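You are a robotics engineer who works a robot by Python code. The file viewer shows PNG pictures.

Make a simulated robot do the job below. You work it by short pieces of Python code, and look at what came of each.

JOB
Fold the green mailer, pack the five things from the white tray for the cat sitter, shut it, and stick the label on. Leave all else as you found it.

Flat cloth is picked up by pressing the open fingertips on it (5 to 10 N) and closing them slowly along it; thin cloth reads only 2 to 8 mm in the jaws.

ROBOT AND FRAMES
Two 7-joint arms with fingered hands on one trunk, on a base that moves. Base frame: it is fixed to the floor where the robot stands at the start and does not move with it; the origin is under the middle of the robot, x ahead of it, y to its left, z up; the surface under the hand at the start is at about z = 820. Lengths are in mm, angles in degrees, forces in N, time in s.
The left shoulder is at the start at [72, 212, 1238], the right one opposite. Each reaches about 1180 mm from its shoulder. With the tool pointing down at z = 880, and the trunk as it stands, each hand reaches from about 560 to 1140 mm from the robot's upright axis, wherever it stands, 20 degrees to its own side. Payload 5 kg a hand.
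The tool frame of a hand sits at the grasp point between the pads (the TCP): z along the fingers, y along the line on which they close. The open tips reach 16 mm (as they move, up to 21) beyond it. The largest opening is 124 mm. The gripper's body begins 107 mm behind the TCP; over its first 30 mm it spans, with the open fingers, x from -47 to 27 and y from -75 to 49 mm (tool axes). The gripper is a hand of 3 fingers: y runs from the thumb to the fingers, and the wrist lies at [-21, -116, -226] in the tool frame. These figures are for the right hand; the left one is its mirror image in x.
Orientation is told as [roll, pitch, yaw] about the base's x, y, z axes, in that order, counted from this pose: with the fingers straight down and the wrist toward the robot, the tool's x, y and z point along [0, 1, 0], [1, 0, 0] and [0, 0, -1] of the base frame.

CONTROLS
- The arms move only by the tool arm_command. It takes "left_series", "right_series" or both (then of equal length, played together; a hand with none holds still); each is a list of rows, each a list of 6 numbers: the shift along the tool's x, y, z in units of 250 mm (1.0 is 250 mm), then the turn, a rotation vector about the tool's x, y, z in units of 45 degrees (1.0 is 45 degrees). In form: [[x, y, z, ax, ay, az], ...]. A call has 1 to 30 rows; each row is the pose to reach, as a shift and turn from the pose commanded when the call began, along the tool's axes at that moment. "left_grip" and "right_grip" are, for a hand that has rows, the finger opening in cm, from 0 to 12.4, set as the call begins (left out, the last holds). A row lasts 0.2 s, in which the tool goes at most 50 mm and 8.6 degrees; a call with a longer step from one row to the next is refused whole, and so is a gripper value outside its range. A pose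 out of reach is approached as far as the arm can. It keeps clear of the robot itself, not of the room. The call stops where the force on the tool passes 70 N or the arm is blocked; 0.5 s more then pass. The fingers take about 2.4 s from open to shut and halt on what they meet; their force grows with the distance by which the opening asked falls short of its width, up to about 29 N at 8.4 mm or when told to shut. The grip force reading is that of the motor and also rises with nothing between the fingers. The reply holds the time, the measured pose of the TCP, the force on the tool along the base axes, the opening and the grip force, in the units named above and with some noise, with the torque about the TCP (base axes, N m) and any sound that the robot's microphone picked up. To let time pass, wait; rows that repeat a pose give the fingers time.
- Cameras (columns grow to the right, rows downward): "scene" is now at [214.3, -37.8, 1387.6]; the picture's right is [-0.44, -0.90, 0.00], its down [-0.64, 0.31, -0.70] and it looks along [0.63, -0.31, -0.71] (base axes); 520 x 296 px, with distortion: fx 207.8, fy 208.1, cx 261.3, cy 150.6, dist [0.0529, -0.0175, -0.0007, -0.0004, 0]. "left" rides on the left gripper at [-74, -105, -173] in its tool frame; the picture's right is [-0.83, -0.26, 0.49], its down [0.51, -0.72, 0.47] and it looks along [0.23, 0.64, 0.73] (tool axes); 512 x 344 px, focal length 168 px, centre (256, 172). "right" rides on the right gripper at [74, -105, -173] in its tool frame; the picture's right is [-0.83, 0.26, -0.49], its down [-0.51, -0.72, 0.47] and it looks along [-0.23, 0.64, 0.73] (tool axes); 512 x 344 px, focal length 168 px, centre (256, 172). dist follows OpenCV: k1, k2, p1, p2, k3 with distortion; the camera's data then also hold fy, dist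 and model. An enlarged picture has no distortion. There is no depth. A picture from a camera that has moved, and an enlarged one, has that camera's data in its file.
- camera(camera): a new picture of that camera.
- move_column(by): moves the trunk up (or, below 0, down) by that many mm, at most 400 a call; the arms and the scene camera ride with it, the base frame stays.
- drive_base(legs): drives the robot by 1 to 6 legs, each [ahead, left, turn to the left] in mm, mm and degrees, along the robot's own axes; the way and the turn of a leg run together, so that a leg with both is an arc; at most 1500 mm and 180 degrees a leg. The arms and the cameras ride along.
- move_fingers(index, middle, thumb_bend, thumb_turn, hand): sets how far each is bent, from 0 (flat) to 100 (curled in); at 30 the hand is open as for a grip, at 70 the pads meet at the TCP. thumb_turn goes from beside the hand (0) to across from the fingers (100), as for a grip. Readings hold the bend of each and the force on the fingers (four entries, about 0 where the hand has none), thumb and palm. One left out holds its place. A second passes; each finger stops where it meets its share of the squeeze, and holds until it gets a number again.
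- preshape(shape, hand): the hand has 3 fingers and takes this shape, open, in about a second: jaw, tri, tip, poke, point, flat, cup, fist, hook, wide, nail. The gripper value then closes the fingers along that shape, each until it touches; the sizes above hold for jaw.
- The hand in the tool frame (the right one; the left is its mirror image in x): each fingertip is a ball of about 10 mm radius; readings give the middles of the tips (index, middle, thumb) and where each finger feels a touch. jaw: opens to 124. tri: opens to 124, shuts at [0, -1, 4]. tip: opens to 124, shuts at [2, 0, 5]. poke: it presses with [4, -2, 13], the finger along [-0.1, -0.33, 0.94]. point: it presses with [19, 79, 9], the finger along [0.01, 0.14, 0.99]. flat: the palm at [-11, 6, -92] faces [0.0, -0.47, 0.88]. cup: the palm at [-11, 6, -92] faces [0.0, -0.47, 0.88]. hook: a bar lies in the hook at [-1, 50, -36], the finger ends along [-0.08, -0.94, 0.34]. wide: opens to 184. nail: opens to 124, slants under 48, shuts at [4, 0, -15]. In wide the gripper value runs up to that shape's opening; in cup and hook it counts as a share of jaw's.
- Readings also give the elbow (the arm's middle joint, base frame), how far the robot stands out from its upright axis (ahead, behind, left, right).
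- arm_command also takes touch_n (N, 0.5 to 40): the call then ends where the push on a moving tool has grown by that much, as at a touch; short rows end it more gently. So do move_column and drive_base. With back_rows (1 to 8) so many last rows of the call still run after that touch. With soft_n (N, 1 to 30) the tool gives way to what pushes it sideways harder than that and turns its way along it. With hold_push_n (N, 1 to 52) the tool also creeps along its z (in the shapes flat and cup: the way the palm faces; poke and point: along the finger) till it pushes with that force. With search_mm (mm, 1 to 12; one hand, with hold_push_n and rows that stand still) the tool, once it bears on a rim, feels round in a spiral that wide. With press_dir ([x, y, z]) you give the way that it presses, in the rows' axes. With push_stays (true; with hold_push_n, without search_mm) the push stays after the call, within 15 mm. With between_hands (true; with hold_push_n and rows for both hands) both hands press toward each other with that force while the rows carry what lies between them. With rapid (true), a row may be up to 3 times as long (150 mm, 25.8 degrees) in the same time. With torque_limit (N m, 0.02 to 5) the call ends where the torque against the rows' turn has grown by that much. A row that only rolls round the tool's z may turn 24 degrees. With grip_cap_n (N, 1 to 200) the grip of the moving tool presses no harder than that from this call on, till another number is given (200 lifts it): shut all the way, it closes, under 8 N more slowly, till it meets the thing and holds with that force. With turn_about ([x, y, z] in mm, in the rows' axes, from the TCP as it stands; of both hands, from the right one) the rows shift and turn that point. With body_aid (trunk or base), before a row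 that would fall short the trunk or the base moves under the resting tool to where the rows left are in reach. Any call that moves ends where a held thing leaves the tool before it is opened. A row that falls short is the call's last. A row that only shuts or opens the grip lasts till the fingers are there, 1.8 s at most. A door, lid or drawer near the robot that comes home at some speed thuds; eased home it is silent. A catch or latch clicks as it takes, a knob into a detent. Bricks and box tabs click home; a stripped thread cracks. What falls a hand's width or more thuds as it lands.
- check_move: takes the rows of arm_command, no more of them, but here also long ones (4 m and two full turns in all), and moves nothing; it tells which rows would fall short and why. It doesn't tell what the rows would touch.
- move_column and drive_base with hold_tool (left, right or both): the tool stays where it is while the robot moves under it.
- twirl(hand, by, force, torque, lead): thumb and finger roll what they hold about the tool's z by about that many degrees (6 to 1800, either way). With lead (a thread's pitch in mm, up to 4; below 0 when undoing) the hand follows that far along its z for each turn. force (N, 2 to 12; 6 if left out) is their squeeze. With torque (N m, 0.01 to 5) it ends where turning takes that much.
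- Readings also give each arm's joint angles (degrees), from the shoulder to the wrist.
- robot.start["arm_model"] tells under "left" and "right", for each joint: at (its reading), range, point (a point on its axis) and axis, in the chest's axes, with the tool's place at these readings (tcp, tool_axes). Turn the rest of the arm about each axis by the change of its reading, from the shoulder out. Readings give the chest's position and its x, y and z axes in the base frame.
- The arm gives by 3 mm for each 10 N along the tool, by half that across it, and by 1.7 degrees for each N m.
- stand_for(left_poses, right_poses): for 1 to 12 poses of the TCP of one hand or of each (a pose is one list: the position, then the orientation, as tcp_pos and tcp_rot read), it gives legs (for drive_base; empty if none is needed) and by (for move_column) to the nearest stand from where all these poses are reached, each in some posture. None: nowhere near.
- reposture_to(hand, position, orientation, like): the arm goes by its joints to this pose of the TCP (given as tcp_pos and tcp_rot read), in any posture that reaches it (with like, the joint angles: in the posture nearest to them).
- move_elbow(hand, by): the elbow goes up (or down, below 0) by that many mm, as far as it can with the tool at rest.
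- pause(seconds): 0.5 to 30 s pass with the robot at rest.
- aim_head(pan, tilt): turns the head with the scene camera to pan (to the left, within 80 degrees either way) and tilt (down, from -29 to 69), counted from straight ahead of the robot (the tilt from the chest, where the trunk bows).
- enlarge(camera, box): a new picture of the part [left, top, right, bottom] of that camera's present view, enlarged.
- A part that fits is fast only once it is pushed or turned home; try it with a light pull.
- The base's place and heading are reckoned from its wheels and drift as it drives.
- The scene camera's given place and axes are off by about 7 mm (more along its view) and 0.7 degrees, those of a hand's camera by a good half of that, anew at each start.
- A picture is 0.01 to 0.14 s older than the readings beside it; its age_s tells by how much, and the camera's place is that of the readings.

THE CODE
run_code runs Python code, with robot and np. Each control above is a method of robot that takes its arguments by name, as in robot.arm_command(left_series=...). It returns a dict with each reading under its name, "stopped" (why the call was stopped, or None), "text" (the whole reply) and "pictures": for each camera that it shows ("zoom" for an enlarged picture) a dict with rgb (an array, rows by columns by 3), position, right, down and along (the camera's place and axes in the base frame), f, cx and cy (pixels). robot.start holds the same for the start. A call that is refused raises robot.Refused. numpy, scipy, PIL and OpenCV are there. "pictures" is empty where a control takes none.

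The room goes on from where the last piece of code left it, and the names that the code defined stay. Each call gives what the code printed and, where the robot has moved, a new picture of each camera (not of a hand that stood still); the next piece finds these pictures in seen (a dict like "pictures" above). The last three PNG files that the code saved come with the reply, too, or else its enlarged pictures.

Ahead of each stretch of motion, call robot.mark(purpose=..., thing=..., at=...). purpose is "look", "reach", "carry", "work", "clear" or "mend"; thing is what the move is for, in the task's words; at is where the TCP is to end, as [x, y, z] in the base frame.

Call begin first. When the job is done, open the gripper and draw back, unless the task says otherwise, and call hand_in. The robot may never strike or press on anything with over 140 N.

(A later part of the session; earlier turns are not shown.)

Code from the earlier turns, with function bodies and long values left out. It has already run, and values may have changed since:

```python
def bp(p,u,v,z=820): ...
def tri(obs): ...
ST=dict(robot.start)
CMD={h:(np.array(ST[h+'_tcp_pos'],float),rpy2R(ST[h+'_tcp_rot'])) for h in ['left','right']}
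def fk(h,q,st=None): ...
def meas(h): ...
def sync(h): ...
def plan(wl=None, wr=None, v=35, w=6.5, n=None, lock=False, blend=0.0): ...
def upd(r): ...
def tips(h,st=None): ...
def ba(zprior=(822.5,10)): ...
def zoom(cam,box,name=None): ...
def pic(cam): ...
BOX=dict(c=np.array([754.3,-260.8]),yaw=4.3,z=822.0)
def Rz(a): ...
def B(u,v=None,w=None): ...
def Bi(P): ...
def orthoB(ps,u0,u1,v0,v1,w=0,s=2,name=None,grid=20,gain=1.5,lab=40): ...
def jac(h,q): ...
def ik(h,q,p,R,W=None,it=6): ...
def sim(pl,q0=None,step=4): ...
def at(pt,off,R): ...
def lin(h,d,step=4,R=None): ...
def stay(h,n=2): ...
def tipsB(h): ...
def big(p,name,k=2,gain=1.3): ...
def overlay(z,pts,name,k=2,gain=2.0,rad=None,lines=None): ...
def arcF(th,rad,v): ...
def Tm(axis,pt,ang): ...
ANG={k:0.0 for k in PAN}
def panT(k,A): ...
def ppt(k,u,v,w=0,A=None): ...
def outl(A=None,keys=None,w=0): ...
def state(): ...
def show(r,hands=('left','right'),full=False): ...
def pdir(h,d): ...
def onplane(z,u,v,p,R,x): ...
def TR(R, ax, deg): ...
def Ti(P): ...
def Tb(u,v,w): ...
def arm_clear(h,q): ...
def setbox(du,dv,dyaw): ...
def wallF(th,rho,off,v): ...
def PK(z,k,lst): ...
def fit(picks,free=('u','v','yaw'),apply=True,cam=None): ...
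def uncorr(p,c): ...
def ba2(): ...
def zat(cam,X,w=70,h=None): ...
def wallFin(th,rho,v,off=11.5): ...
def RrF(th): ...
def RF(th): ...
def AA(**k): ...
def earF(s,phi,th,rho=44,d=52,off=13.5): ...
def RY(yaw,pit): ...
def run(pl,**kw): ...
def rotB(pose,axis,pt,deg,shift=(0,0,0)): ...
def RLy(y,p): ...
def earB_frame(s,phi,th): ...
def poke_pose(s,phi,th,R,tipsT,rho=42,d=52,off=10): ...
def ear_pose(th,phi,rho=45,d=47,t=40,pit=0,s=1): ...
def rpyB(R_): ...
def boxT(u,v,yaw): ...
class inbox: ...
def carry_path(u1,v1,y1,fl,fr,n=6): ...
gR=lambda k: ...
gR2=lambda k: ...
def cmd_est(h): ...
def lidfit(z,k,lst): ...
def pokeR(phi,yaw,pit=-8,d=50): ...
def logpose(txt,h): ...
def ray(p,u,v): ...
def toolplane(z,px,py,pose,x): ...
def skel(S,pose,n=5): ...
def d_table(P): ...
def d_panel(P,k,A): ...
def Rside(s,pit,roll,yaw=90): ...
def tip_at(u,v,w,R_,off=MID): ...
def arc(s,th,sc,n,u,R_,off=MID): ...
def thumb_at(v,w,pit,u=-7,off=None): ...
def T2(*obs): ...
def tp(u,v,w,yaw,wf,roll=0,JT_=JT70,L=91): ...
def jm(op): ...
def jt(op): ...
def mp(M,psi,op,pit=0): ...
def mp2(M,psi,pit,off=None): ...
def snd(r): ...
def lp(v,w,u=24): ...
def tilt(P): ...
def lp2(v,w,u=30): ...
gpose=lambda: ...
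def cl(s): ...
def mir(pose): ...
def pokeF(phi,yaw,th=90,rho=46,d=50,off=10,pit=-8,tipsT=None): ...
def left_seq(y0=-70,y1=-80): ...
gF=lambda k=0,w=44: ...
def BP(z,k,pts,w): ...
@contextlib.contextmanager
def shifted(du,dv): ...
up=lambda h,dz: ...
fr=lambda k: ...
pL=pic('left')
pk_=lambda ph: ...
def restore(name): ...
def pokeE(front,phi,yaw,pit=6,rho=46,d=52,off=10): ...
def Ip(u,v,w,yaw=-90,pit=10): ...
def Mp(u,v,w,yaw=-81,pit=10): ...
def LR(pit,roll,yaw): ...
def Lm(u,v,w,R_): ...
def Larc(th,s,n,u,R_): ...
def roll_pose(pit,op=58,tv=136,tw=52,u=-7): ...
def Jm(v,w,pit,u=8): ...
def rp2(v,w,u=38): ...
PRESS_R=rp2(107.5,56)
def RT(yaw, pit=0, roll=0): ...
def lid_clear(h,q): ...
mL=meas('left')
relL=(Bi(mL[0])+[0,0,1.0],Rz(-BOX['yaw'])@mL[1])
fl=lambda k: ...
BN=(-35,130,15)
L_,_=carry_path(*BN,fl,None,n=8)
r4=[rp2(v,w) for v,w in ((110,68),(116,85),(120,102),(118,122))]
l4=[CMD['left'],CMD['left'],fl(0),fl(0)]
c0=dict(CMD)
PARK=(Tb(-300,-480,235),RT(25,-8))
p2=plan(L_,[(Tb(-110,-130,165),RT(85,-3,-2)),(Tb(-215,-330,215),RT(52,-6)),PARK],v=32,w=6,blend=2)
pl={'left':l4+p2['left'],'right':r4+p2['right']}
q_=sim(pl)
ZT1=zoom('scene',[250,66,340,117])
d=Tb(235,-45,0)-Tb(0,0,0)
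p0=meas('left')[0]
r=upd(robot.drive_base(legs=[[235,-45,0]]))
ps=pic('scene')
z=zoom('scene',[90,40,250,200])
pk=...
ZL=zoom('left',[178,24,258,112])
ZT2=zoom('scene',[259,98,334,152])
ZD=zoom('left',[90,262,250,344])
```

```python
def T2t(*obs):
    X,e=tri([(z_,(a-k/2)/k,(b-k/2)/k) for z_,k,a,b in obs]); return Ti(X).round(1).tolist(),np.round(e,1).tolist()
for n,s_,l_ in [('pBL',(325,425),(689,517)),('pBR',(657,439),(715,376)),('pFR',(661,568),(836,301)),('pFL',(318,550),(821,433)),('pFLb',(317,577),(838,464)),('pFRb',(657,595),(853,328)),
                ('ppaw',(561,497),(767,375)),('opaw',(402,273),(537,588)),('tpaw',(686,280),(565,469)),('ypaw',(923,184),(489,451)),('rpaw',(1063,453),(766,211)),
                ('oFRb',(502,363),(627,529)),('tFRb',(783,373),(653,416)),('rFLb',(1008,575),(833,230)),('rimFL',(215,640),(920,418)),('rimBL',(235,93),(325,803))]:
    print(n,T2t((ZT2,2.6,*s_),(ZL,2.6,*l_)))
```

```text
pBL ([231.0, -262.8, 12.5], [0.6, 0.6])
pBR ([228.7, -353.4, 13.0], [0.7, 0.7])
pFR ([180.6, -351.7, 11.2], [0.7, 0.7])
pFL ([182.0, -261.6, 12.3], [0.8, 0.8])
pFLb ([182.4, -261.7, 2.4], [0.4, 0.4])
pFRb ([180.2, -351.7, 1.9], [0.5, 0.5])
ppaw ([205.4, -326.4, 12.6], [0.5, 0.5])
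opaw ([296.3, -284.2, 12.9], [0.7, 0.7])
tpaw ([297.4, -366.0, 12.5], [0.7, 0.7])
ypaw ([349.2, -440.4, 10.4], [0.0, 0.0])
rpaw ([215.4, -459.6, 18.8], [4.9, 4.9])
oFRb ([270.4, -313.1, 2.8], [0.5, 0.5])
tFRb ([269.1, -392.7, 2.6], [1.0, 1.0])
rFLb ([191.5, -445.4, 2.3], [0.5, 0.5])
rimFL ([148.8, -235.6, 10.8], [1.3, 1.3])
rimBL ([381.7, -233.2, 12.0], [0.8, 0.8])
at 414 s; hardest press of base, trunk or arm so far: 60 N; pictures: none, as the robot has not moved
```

```python
def BP(z,k,pts,w): return np.array([Ti(bp(z,(x-k/2)/k,(y-k/2)/k,822+w))[:2] for x,y in pts]).round(1)
print('orange',BP(ZT2,2.6,[(300,130),(481,130),(503,340),(308,340)],12).tolist())
print('tuna',BP(ZT2,2.6,[(587,130),(771,138),(786,348),(588,340)],12).tolist())
print('yellow',BP(ZT2,2.6,[(800,139),(806,228),(1090,242),(1103,154)],10).tolist(),BP(ZL,2.6,[(568,325),(495,377),(441,520)],10).tolist())
print('red',BP(ZT2,2.6,[(986,312),(1006,550)],12).tolist(),BP(ZL,2.6,[(834,142),(822,207),(612,345),(637,278)],12).tolist())
print('rim outer/top',BP(ZL,2.6,[(914,55),(449,403),(920,418),(325,803)],11.5).tolist(),BP(ZT2,2.6,[(700,97),(700,655),(222,350)],11.5).tolist())
print('floor edge',BP(ZT2,2.6,[(700,118),(250,350)],2).tolist())
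print('ledge foot',BP(ZT2,2.6,[(10,62),(1100,88)],-2).tolist())
print('ledge top',T2t((ZT2,2.6,1000,8),(ZL,2.6,380,330)))
print('card plate',BP(ZL,2.6,[(1014,174)],0).tolist())
zc1=zoom('scene',[305,85,365,215]); big(zc1,'a',2,1.0); zc2=zoom('right',[150,95,290,225]); big(zc2,'b',2,1.4)
```

```text
orange [[365.2, -253.5], [367.6, -308.6], [270.3, -312.7], [267.8, -257.6]]
tuna [[369.1, -340.8], [367.6, -396.5], [270.5, -392.3], [271.4, -336.7]]
yellow [[370.2, -405.8], [327.1, -403.5], [324.3, -486.2], [366.9, -496.8]] [[320.7, -516.4], [361.5, -519.4], [368.1, -407.3]]
red [[288.7, -450.7], [191.7, -443.0]] [[185.3, -491.4], [188.4, -436.2], [286.7, -451.0], [280.8, -502.8]]
rim outer/top [[150.5, -522.2], [387.2, -523.2], [146.7, -231.0], [380.8, -232.8]] [[388.1, -376.5], [150.2, -359.7], [263.0, -233.4]]
floor edge [[390.4, -377.9], [274.4, -241.2]]
ledge foot [[415.6, -160.1], [417.3, -506.6]]
ledge top ([361.7, -454.7, 60.9], [2.8, 2.8])
card plate [[118.2, -390.0]]
at 414 s; hardest press of base, trunk or arm so far: 60 N; pictures: a.png, b.png
```

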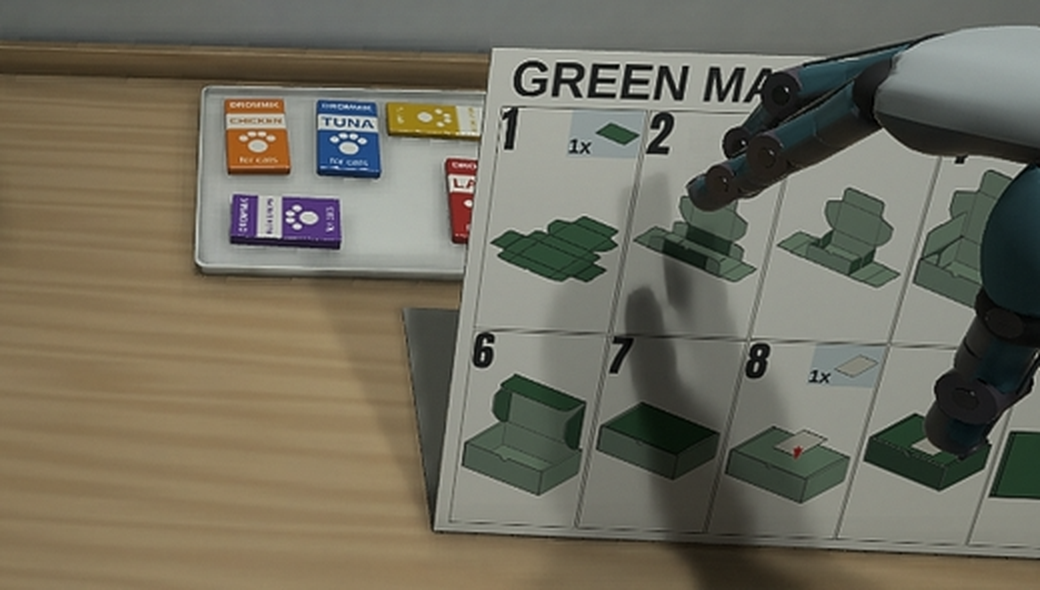

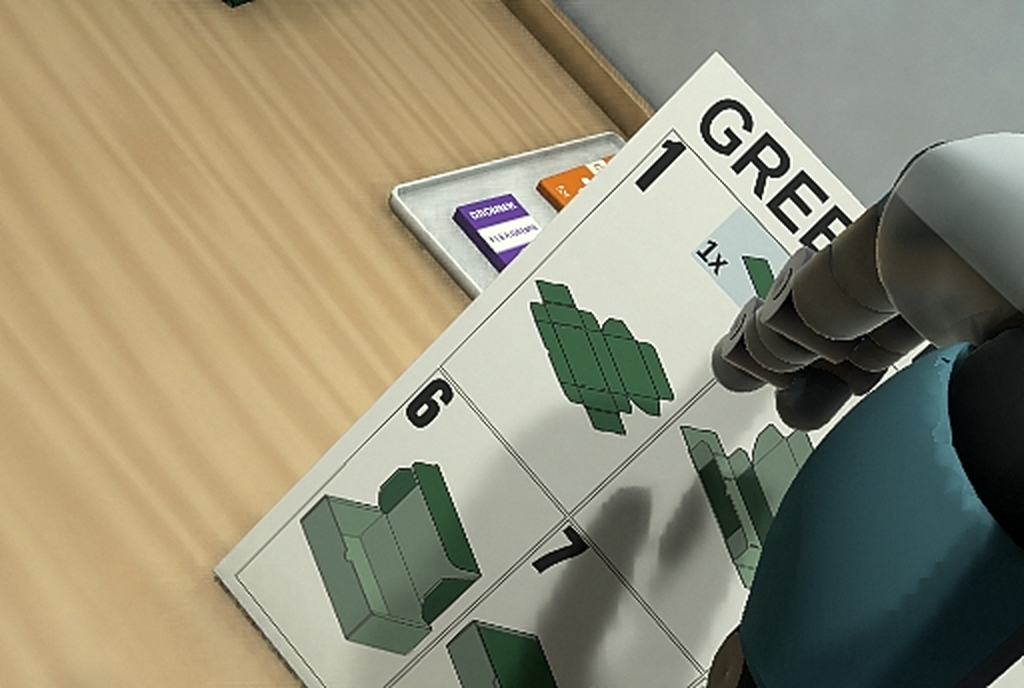

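```python
ct=T2t((zc1,2,492,48),(zc2,2,717,53)); cb=T2t((zc1,2,434,531),(zc2,2,215,572)); print(ct,cb)
CARD_A=np.array(cb[0]); CARD_B=np.array(ct[0])
def body_spheres(h,q):
    p,R,pts=fk(h,q); el=pts[3]; wr=pts[5]; sx=1 if h=='right' else -1
    return [(el+(wr-el)*t,r) for t,r in((0,82),(.2,75),(.4,85),(.55,95),(.7,85),(.85,70),(1,80))]+[(p+R@np.array([74*sx,-105,-173.]),25),(p+R@np.array([-5*sx,-60,-160.]),45),(p+R@np.array([-5*sx,0,-115.]),40)]
def dcard(s):
    s=Ti(s); d=CARD_B-CARD_A; t=np.clip(((s-CARD_A)@d)/(d@d),0,1); c=CARD_A+t*d; c[1]=np.clip(s[1],-835,c[1]); return np.linalg.norm(s-c)
def sim2(pl,q0=None,A=None,keys=('lid','tuck','fL','fR')):
    res={}
    for h,ps in pl.items():
        q=np.array((q0 or {}).get(h,ST[h+'_joint angles']),float); mc=ml=mw=mt=1e9; em=0; q6=0
        for p,R in ps:
            q,e=ik(h,q,p,R); S=body_spheres(h,q); em=max(em,e); q6=max(q6,abs(q[5]))
            mc=min(mc,min(dcard(s)-r for s,r in S)); mw=min(mw,min(655-Ti(s)[1]-r for s,r in S)); mt=min(mt,min(np.hypot(max(0,-203-Ti(s)[0]),max(0,Ti(s)[2]+2))-r for s,r in S))
            if keys: ml=min(ml,min(d_panel([s],k,A or ANG)-r for s,r in S for k in keys))
        print(h,'n',len(ps),'q',q.round(0),'card',int(mc),'lid',int(ml),'wall',int(mw),'table',int(mt),'q6max',int(q6),'err',round(em,1)); res[h]=q
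    return res
ANG.update(Bk=85,lid=2,F=86)
PKS={'orange':((317.7,-283.1),-87.6,14,55,12.3),'tuna':((311,-366.2),-92.4,12,56,12.3),'red':((237,-473.5),-95.2,0,55,12.3),'purple':((205.6,-307.4),-1.2,-10,49,12.5),'yellow':((346,-462),-2.3,-22,43,10.4)}
sync('left'); c0=CMD['left']
(u,v),yaw,roll,_,_=PKS['orange']; Ro_=RT(yaw,0,roll)
first=[(c0[0]+np.array([0,0,dz]),c0[1]) for dz in (0,1,8)]; CMD['left']=first[-1]
wl=[(c0[0]+np.array([0,0,55.]),None),(B(-45,95,125),TR(RY(-92,0),'y',5)),(B(-50,-130,128),TR(RY(-98,0),'y',12)),(Tb(u-25,v+30,100),Ro_),(Tb(u,v,62),Ro_)]
pl={'left':first+plan(wl,None,v=36,w=6,blend=2)['left']}; CMD['left']=c0
q_=sim2(pl); sim2({'left':[(Tb(u,v,17),Ro_)]},q0=q_)
print([Bi(p_).round(0).tolist() for p_,_ in pl['left'][:9]])
```

```text
([77.0, -396.3, 264.3], [1.0, 1.0]) ([-73.2, -395.9, 4.9], [1.2, 1.2])
left n 20 q [ 94.  19. -61.  64.  82. -64. -58.] card 210 lid 48 wall 189 table 104 q6max 74 err 0.0
left n 1 q [ 91.  18. -62.  61.  82. -62. -60.] card 225 lid 48 wall 500 table 91 q6max 61 err 0.0
[[-42.0, 130.0, 28.0], [-42.0, 130.0, 28.0], [-42.0, 130.0, 36.0], [-43.0, 124.0, 69.0], [-44.0, 109.0, 97.0], [-45.0, 85.0, 116.0], [-46.0, 53.0, 124.0], [-47.0, 18.0, 126.0], [-48.0, -18.0, 127.0]]
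at 414 s; hardest press of base, trunk or arm so far: 60 N; pictures: none, as the robot has not moved
```

```python
robot.mark(purpose='reach',thing='orange chicken pack in the white tray',at=[float(x) for x in Tb(u,v,17)])
r=run(pl,goon=True,left_grip=4.5)
if not r['stopped']:
    r=upd(robot.preshape(shape='tip',hand='left')); sync('left')
print(ST['left_fingertips'],ST['left_bend'],ST['left_grip_width'],Ti(meas('left')[0]).round(1))
def rect(c,yaw,L,W,w):
    a=np.radians(yaw); ex=np.array([np.cos(a),np.sin(a)]); ey=np.array([-ex[1],ex[0]])
    return np.array([Tb(*(np.array(c)+ex*L/2*i+ey*W/2*j),w) for i,j in ((1,1),(1,-1),(-1,-1),(-1,1),(1,1))])
RECT={'orange':rect((317.7,-283.1),2.4,97,55,12.3),'tuna':rect((319.6,-366.6),-2.4,97,56,12.3),'red':rect((237,-473.5),-5.2,97,55,12.3),'purple':rect((205.6,-307.4),-1.2,49,90,12.5),'yellow':rect((346,-462),-2.3,43,115,10.4)}
RIM=np.array([Tb(a,b,11.5) for a,b in ((150,-233),(388,-233),(388,-522),(150,-522),(150,-233))])
ZL=zat('left',Tb(290,-340,12),200); overlay(ZL,[],'a',2.2,1.3,lines=list(RECT.values())+[RIM])
z=zoom('scene',[90,40,330,200]); overlay(z,[],'c',2.4,1.3,lines=outl(ANG))
```

```text
L B [2.2, -388.8, 61.5] r [13.7, 0.1, -105.0] F [-0.1, -0.1, -0.6] w 45.8 gf 0.1 ff [0.1, 0.1, 0.1, 0.0, 0.0, 0.1]
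[[0.1, 69.9, 3.9], [13.0, -4.3, -52.6], [0.3, -71.2, 1.9]] [31.0, 91.0, 34.0, 98.0] 110.3 [ 319.  -282.8   61.4]
at 423 s; hardest press of base, trunk or arm so far: 60 N; pictures: scene, left, a.png, c.png
```

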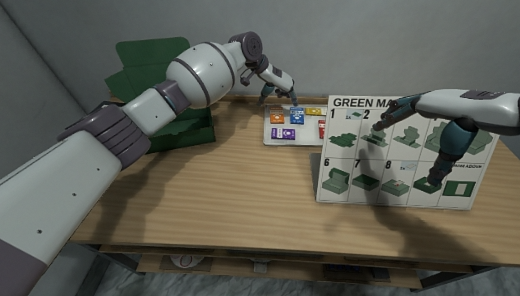

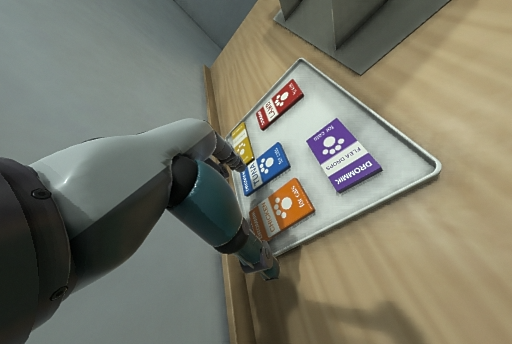

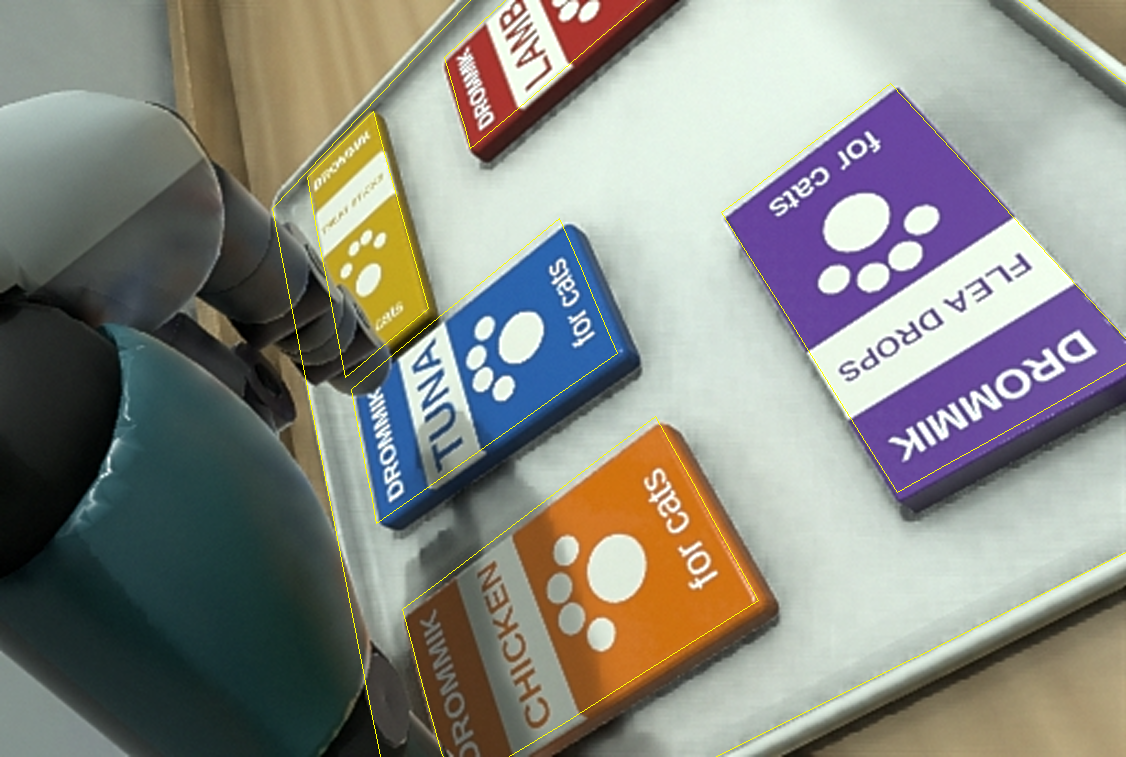

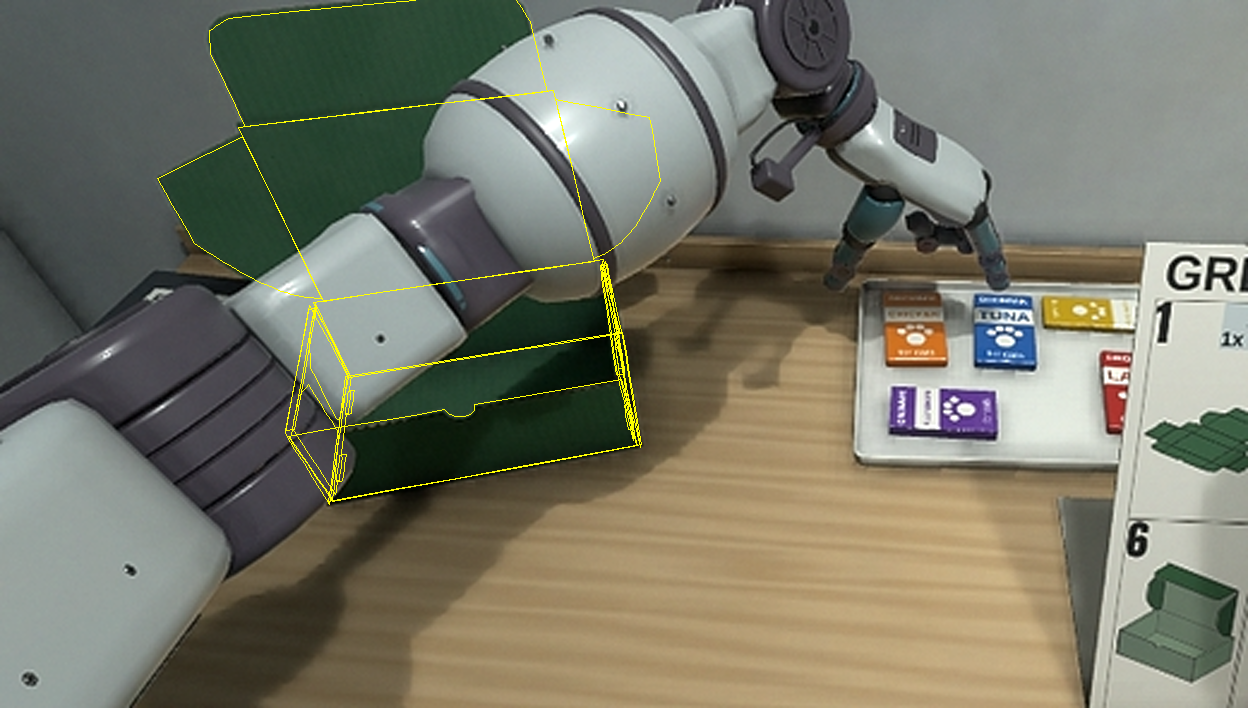

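```python
def tipsT(h='left'): return np.array([Ti(p_) for p_ in tips(h)]).round(1)
tg=(Tb(317.7,-284.5,29),Ro_)
pl=plan([tg],None,n=6)
r=run(pl,goon=True,left_grip=5.9,hold=1); print(ST['left_fingertips'],ST['left_grip_width']); print(tipsT())
ZL=zat('left',Tb(310,-285,12),130); overlay(ZL,[],'a',2.2,1.4,lines=list(RECT.values())+[RIM])
zs_=zat('scene',Tb(317,-290,20),50); overlay(zs_,[],'b',2.2,1.4,lines=list(RECT.values())+[RIM])
```

```text
L B [0.7, -390.7, 29.9] r [14.0, 0.2, -104.9] F [0.1, -0.1, 0.1] w 57.9 gf 0.0 ff [0.0, 0.1, 0.1, 0.0, 0.1, 0.0]
[[0.2, 39.3, 4.6], [12.4, -4.0, -56.9], [-0.1, -39.8, 3.1]] 57.9
[[ 321.1 -324.1   25.3]
 [ 316.2 -281.2   88.1]
 [ 317.  -245.1   27. ]]
at 427 s; hardest press of base, trunk or arm so far: 60 N; pictures: scene, left, a.png, b.png
```

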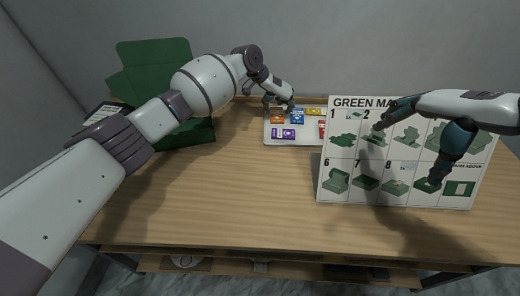

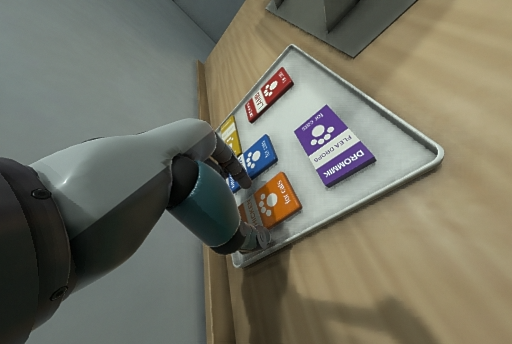

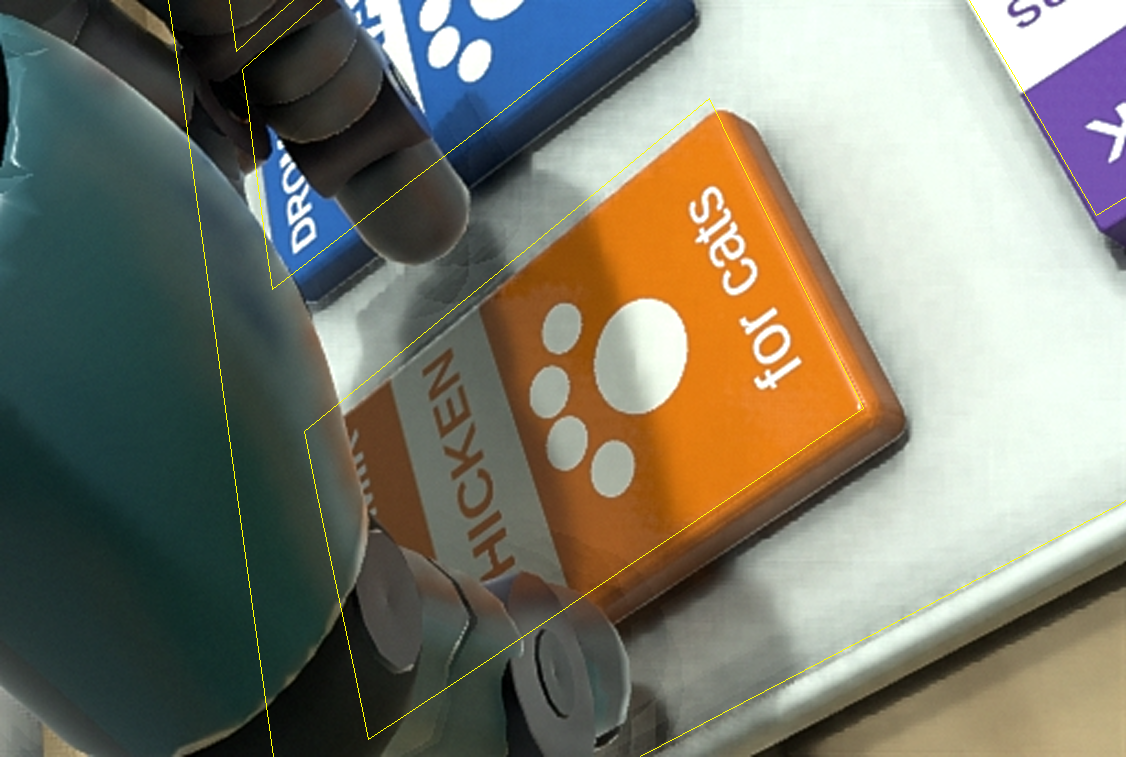

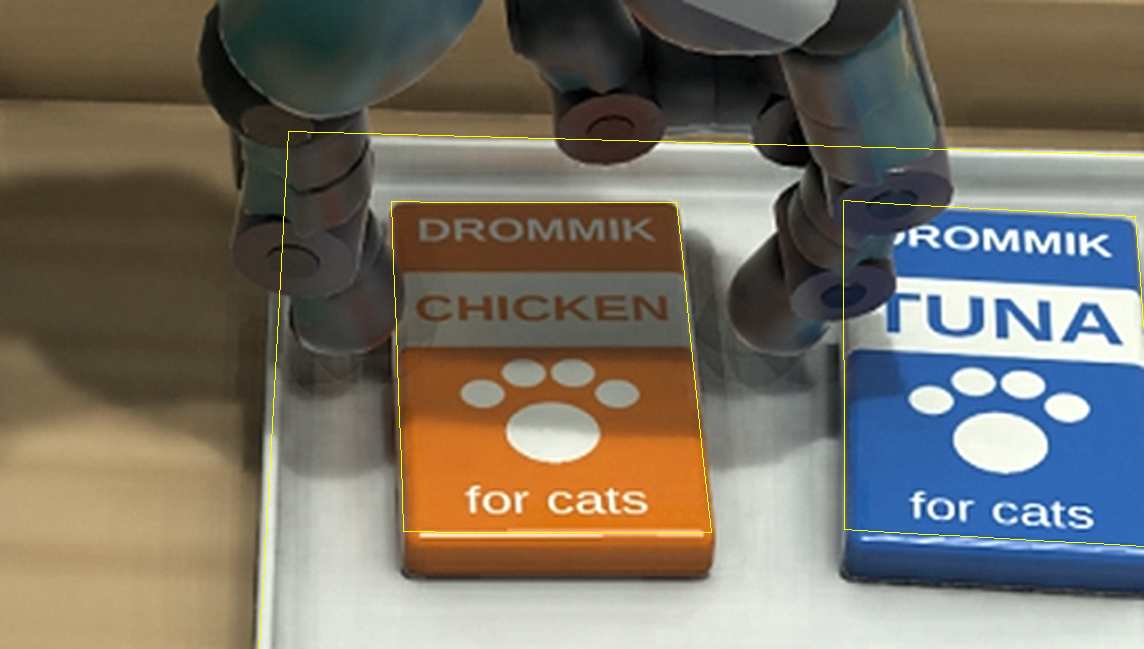

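```python
sync('left'); pl=plan([(Tb(317.7,-283.3,22),Ro_),(Tb(317.7,-284,15.3),Ro_)],None,n=4)
r=run(pl,touch_n=4); print(tipsT())
if r['left_wrist_force'][2]<8 and tipsT()[0,2]<15:
    r=run(stay('left',1),left_grip=0,grip_cap_n=12); print(tipsT(),ST['left_fingertips'])
zs_=zat('scene',Tb(317,-290,20),50); overlay(zs_,[],'b',2.2,1.4,lines=list(RECT.values())+[RIM])
```

```text
STOPPED: stopped in row 4 (left hand): the force on the tool changed by as much as was asked; the commanded pose now lies on the row's line, as far along as the tool got
L B [0.6, -390.6, 19.0] r [14.0, -0.2, -105.0] F [0.1, 0.3, -0.1] w 58.1 gf 0.1 ff [0.0, 0.1, 0.0, 0.0, 0.6, 0.1]
  > left_touch: [-, -, [-4.3, -43.9, 13.6]]
[[ 320.9 -324.1   14.7]
 [ 316.1 -280.8   77.2]
 [ 316.6 -244.6   15.6]]
L B [0.9, -389.3, 18.5] r [14.0, -0.2, -105.0] F [0.5, 0.6, 2.0] w 50.6 gf 11.8 ff [7.4, 0.0, 0.0, 0.0, 9.1, 0.0]
  > left_touch: [[-1.1, 26.8, 6.4], -, [-1.0, -31.0, 7.8]]
[[ 319.8 -317.1   13.8]
 [ 315.4 -279.2   79.5]
 [ 317.  -247.1   15.1]] [[-0.7, 33.7, 4.8], [12.5, -4.2, -59.8], [-0.2, -36.4, 3.3]]
at 429 s; hardest press of base, trunk or arm so far: 60 N; pictures: scene, left, b.png
```

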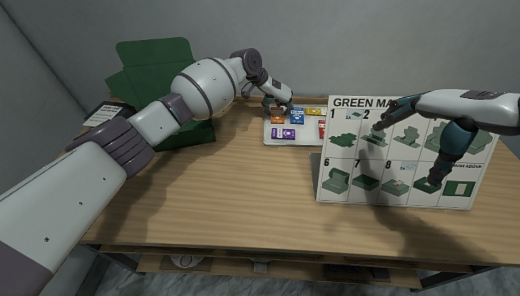

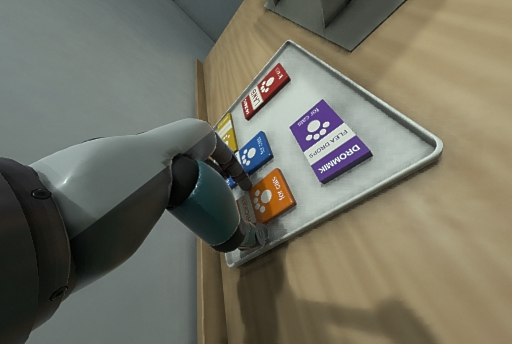

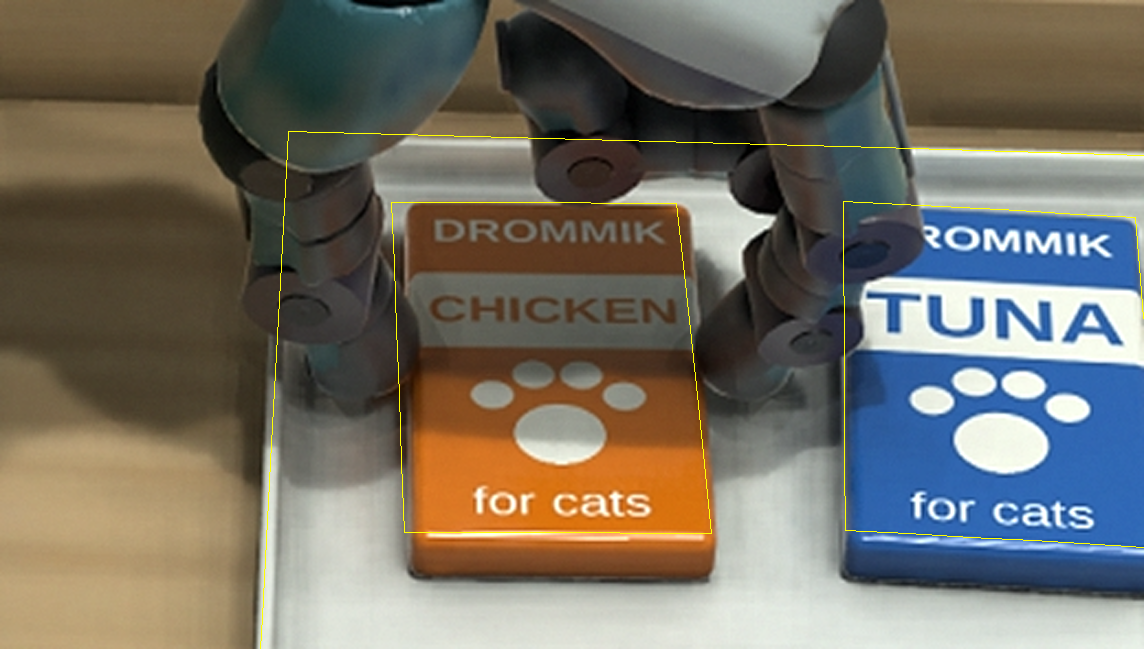

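```python
sync('left'); p0,R1=CMD['left']; W_GRIP=Ti(p0)[2]
robot.mark(purpose='carry',thing='orange chicken pack, into the mailer',at=[float(x) for x in B(-8,40,17)])
r=run({'left':[(p0+np.array([0,0,d]),R1) for d in (3,9,17,27)]}); print(ST['left_fingertips'])
zs_=zat('scene',Tb(317,-290,30),50); big(zs_,'b',2.2,1.4)
ZL=zat('left',Tb(310,-285,35),130); big(ZL,'a',2.2,1.4)
```

```text
L B [1.7, -390.1, 44.8] r [14.0, -0.3, -105.0] F [0.0, 0.2, 0.2] w 46.0 gf 11.6 ff [10.5, 0.0, 0.0, 0.0, 9.8, 0.0]
  > left_touch: [[-1.1, 27.1, 5.9], -, [-1.7, -27.5, 7.3]]
[[-0.2, 33.3, 5.1], [13.1, -2.9, -70.4], [0.1, -34.0, 4.4]]
at 431 s; hardest press of base, trunk or arm so far: 60 N; pictures: scene, left, b.png, a.png
```

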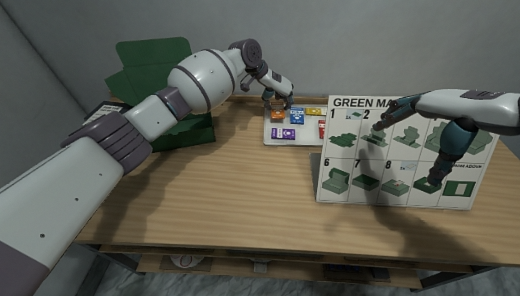

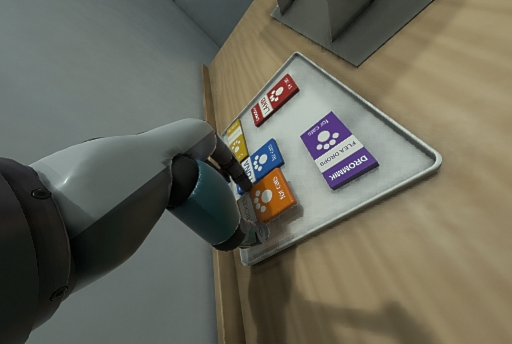

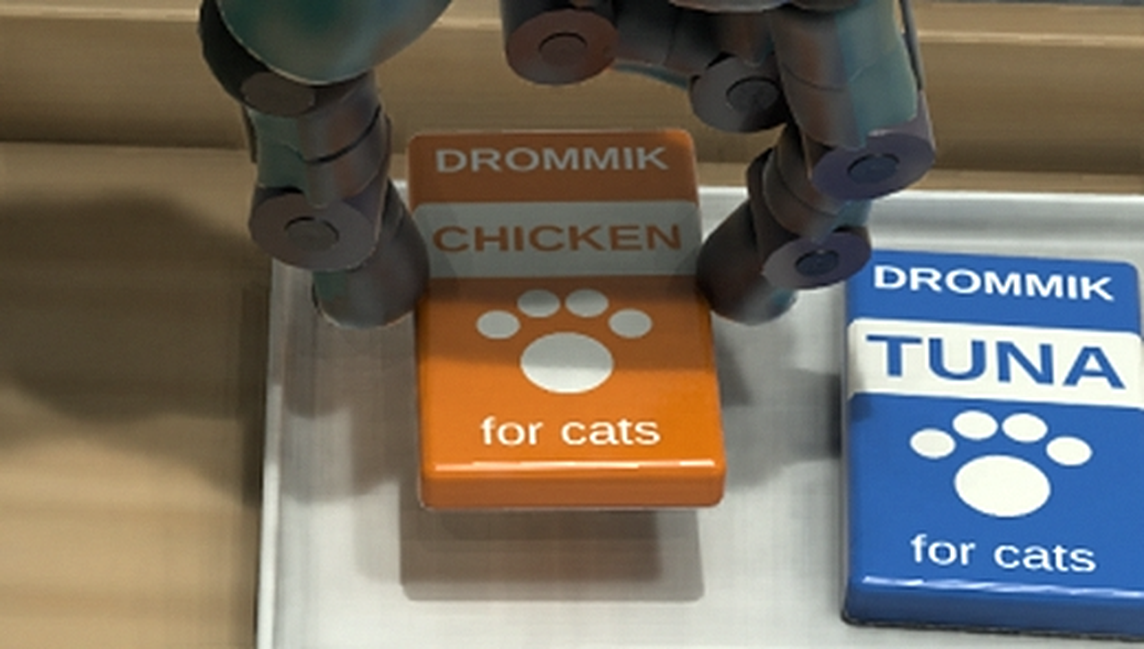

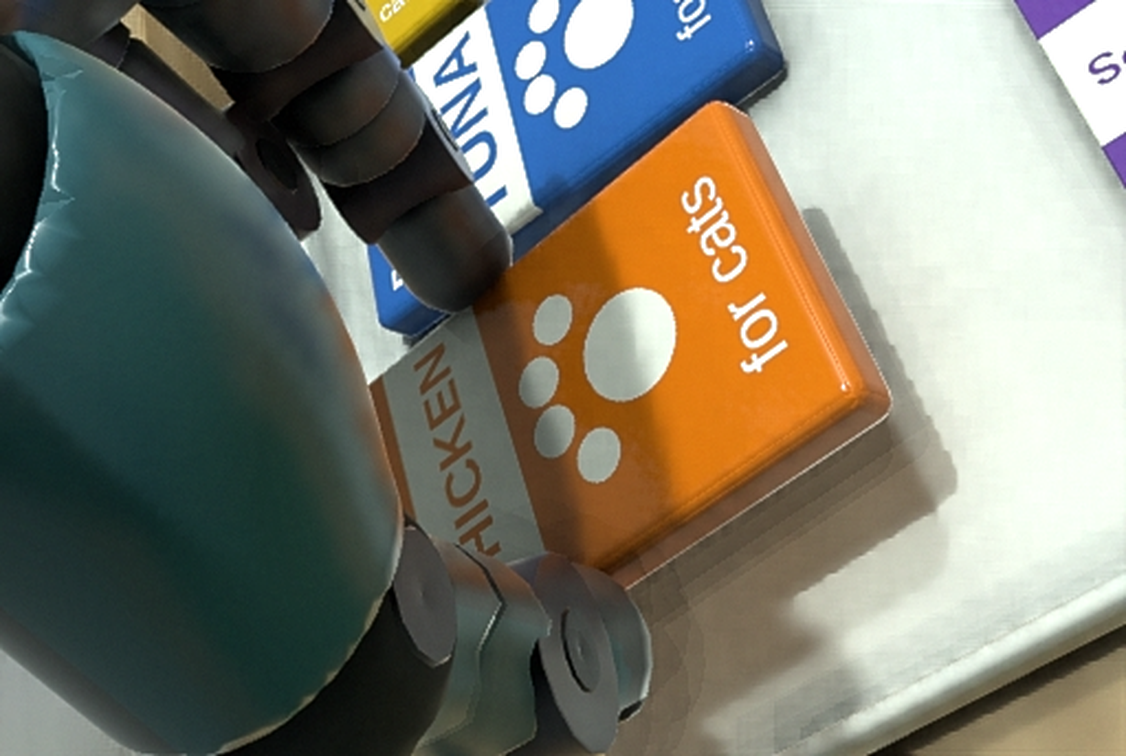

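```python
WALLS=('F','Bk','oR','iR','oL','iL','lid','fR','fL')
def pack_pts(pose,rel): return pose[0]+rel@pose[1].T
def pack_rel(name,pose_at_grip):
    P=RECT[name][:4]; P=np.r_[P,(P+np.roll(P,1,0))/2]; Pb=P.copy(); Pb[:,2]=822+2; return (np.r_[P,Pb]-pose_at_grip[0])@pose_at_grip[1]
HSK=np.array([[0,35,5],[0,45,-12],[0,50,-42],[-5,37,-97],[0,-36,4],[0,-46,-14],[0,-52,-40],[0,-50,-70],[0,-47,-100]],float)
def chk_pack(pl,rel):
    d1=min(d_panel(pack_pts(p_,rel),k,ANG) for p_ in pl['left'] for k in WALLS) if rel is not None else 999
    d2=min(d_panel(p_[0]+HSK@p_[1].T,k,ANG) for p_ in pl['left'] for k in WALLS)
    print('pack-walls',round(d1,1),'finger axes-walls',round(d2,1)); return d1,d2
rel=pack_rel('orange',(p0,R1))
Rb=TR(RY(-90,0),'y',14)
wl=[(Tb(305,-265,88),R1),(B(-12,-215,122),TR(RY(-98,0),'y',14)),(B(-10,-60,122),TR(RY(-91,0),'y',14)),(B(-6,22,100),Rb),(B(-4,34,60),Rb),(B(-4,34,30),Rb)]
pl=plan(wl,None,v=30,w=6,blend=2); pl['left']+=[(B(-4,34,22),Rb),(B(-4,34,18.5),Rb)]
sim2(pl); d1,d2=chk_pack(pl,rel)
if d1>10 and d2>18:
    r=run(pl); print(tipsB('left'))
    ZL=pic('left'); overlay(ZL,[],'a',2.2,1.8,lines=outl(ANG,keys=['base','F','Bk','iR','iL']))
```

```text
left n 20 q [ 74.  59. -50.  88.  93. -59. -62.] card 216 lid 47 wall 214 table 93 q6max 67 err 0.1
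pack-walls 23.5 finger axes-walls 30.0
L B [-4.3, 35.7, 18.5] r [14.0, 0.0, -90.2] F [0.1, -0.3, 0.2] w 45.6 gf 11.9 ff [10.2, 0.0, 0.0, 0.0, 9.5, 0.1]
  > left_touch: [[-1.0, 26.8, 6.9], -, [0.1, -27.5, 7.1]]
[[-3.4  2.4 13.5]
 [-8.6 38.6 90. ]
 [-2.2 70.7 15.1]]
at 435 s; hardest press of base, trunk or arm so far: 60 N; pictures: scene, left, a.png
```

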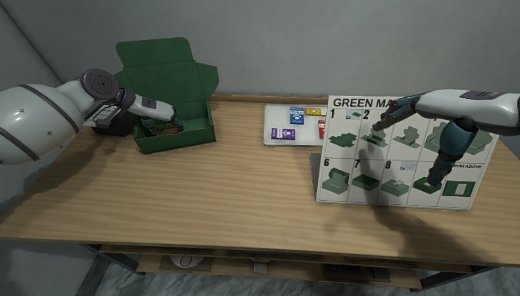

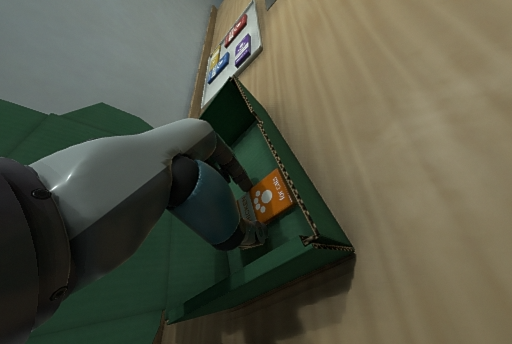

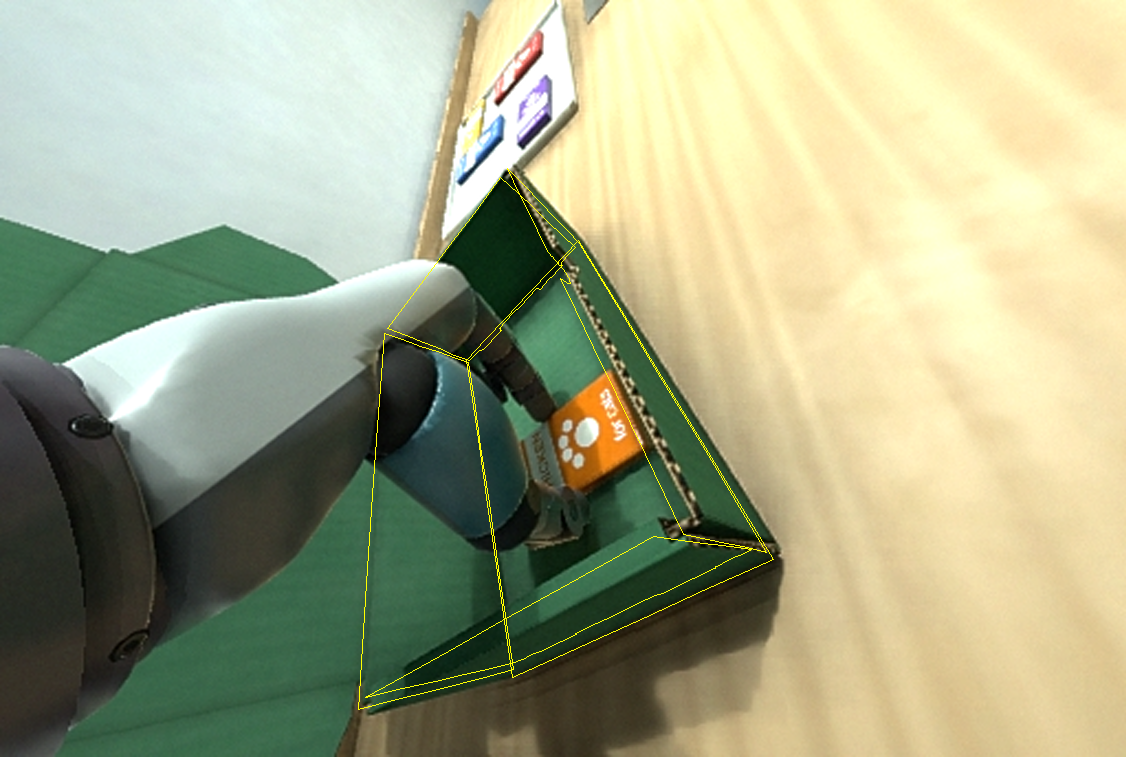

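```python
fit(PK(ZL,2.2,[(697,519,'F',-155.5,121),(779,553,'base',-79,125),(511,171,'F',-155.5,-121),(579,239,'base',-79,-125),(226,226,'fR',276,-182),(108,251,'lid',306,-113)]),free=('u','v','yaw','F','lid'))
def go_pick(name,grip,via,wend=26,dv=1.0,du=0,lower=1.5,v=38):
    (u,vv),yaw,roll,_,_=PKS[name]; R_=RT(yaw,0,roll); sync('left'); p0,R1=CMD['left']
    first=[(p0+np.array([0,0,d]),R1) for d in (-lower,-lower,4)]; CMD['left']=first[-1]
    wl=[(p0+np.array([0,0,45.]),R1)]+via+[(Tb(u+du,vv+dv,62),R_),(Tb(u+du,vv+dv,36),R_)]
    pl={'left':first+plan(wl,None,v=v,w=7,blend=2)['left']+[(Tb(u+du,vv+dv,wend),R_)]}; CMD['left']=(p0,R1)
    sim2(pl); d1,d2=chk_pack(pl,None); return pl,d2,R_
pl,d2,Rp_=go_pick('tuna',6.0,[(B(-8,15,112),TR(RY(-91,0),'y',14)),(B(-14,-170,120),TR(RY(-98,0),'y',14)),(Tb(295,-320,100),RT(-90,0,12))])
if d2>16:
    robot.mark(purpose='reach',thing='blue tuna pack in the white tray',at=[float(x) for x in Tb(311,-365.2,17)])
    r=run(pl,goon=True,left_grip=6.1); print(tipsT(),snd(r))
    ZL=zat('left',Tb(310,-365,12),130); overlay(ZL,[],'a',2.2,1.4,lines=list(RECT.values())+[RIM])
    zs_=zat('scene',Tb(317,-370,20),50); overlay(zs_,[],'b',2.2,1.4,lines=list(RECT.values())+[RIM])
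```

```text
fit {'u': np.float64(0.2), 'v': np.float64(-0.8), 'yaw': np.float64(0.5), 'F': np.float64(83.7), 'lid': np.float64(-0.6)} res mm [0.5, 0.5, 3.8, 1.1, 7.1, 1.0] 
box in table frame [201.3  87.1   0. ] 17.88
left n 21 q [ 93.   9. -62.  54.  83. -64. -63.] card 161 lid 55 wall 214 table 91 q6max 68 err 0.1
pack-walls 999 finger axes-walls 27.3
L B [-33.8, -462.5, 26.8] r [12.2, 0.2, -110.0] F [0.7, 0.9, -0.4] w 61.5 gf 0.0 ff [0.0, 0.1, 0.1, 0.1, 0.0, 0.0]
[[ 311.5 -403.7   22. ]
 [ 311.6 -360.    85.2]
 [ 313.  -322.4   23.1]] []
at 440 s; hardest press of base, trunk or arm so far: 60 N; pictures: scene, left, a.png, b.png
```

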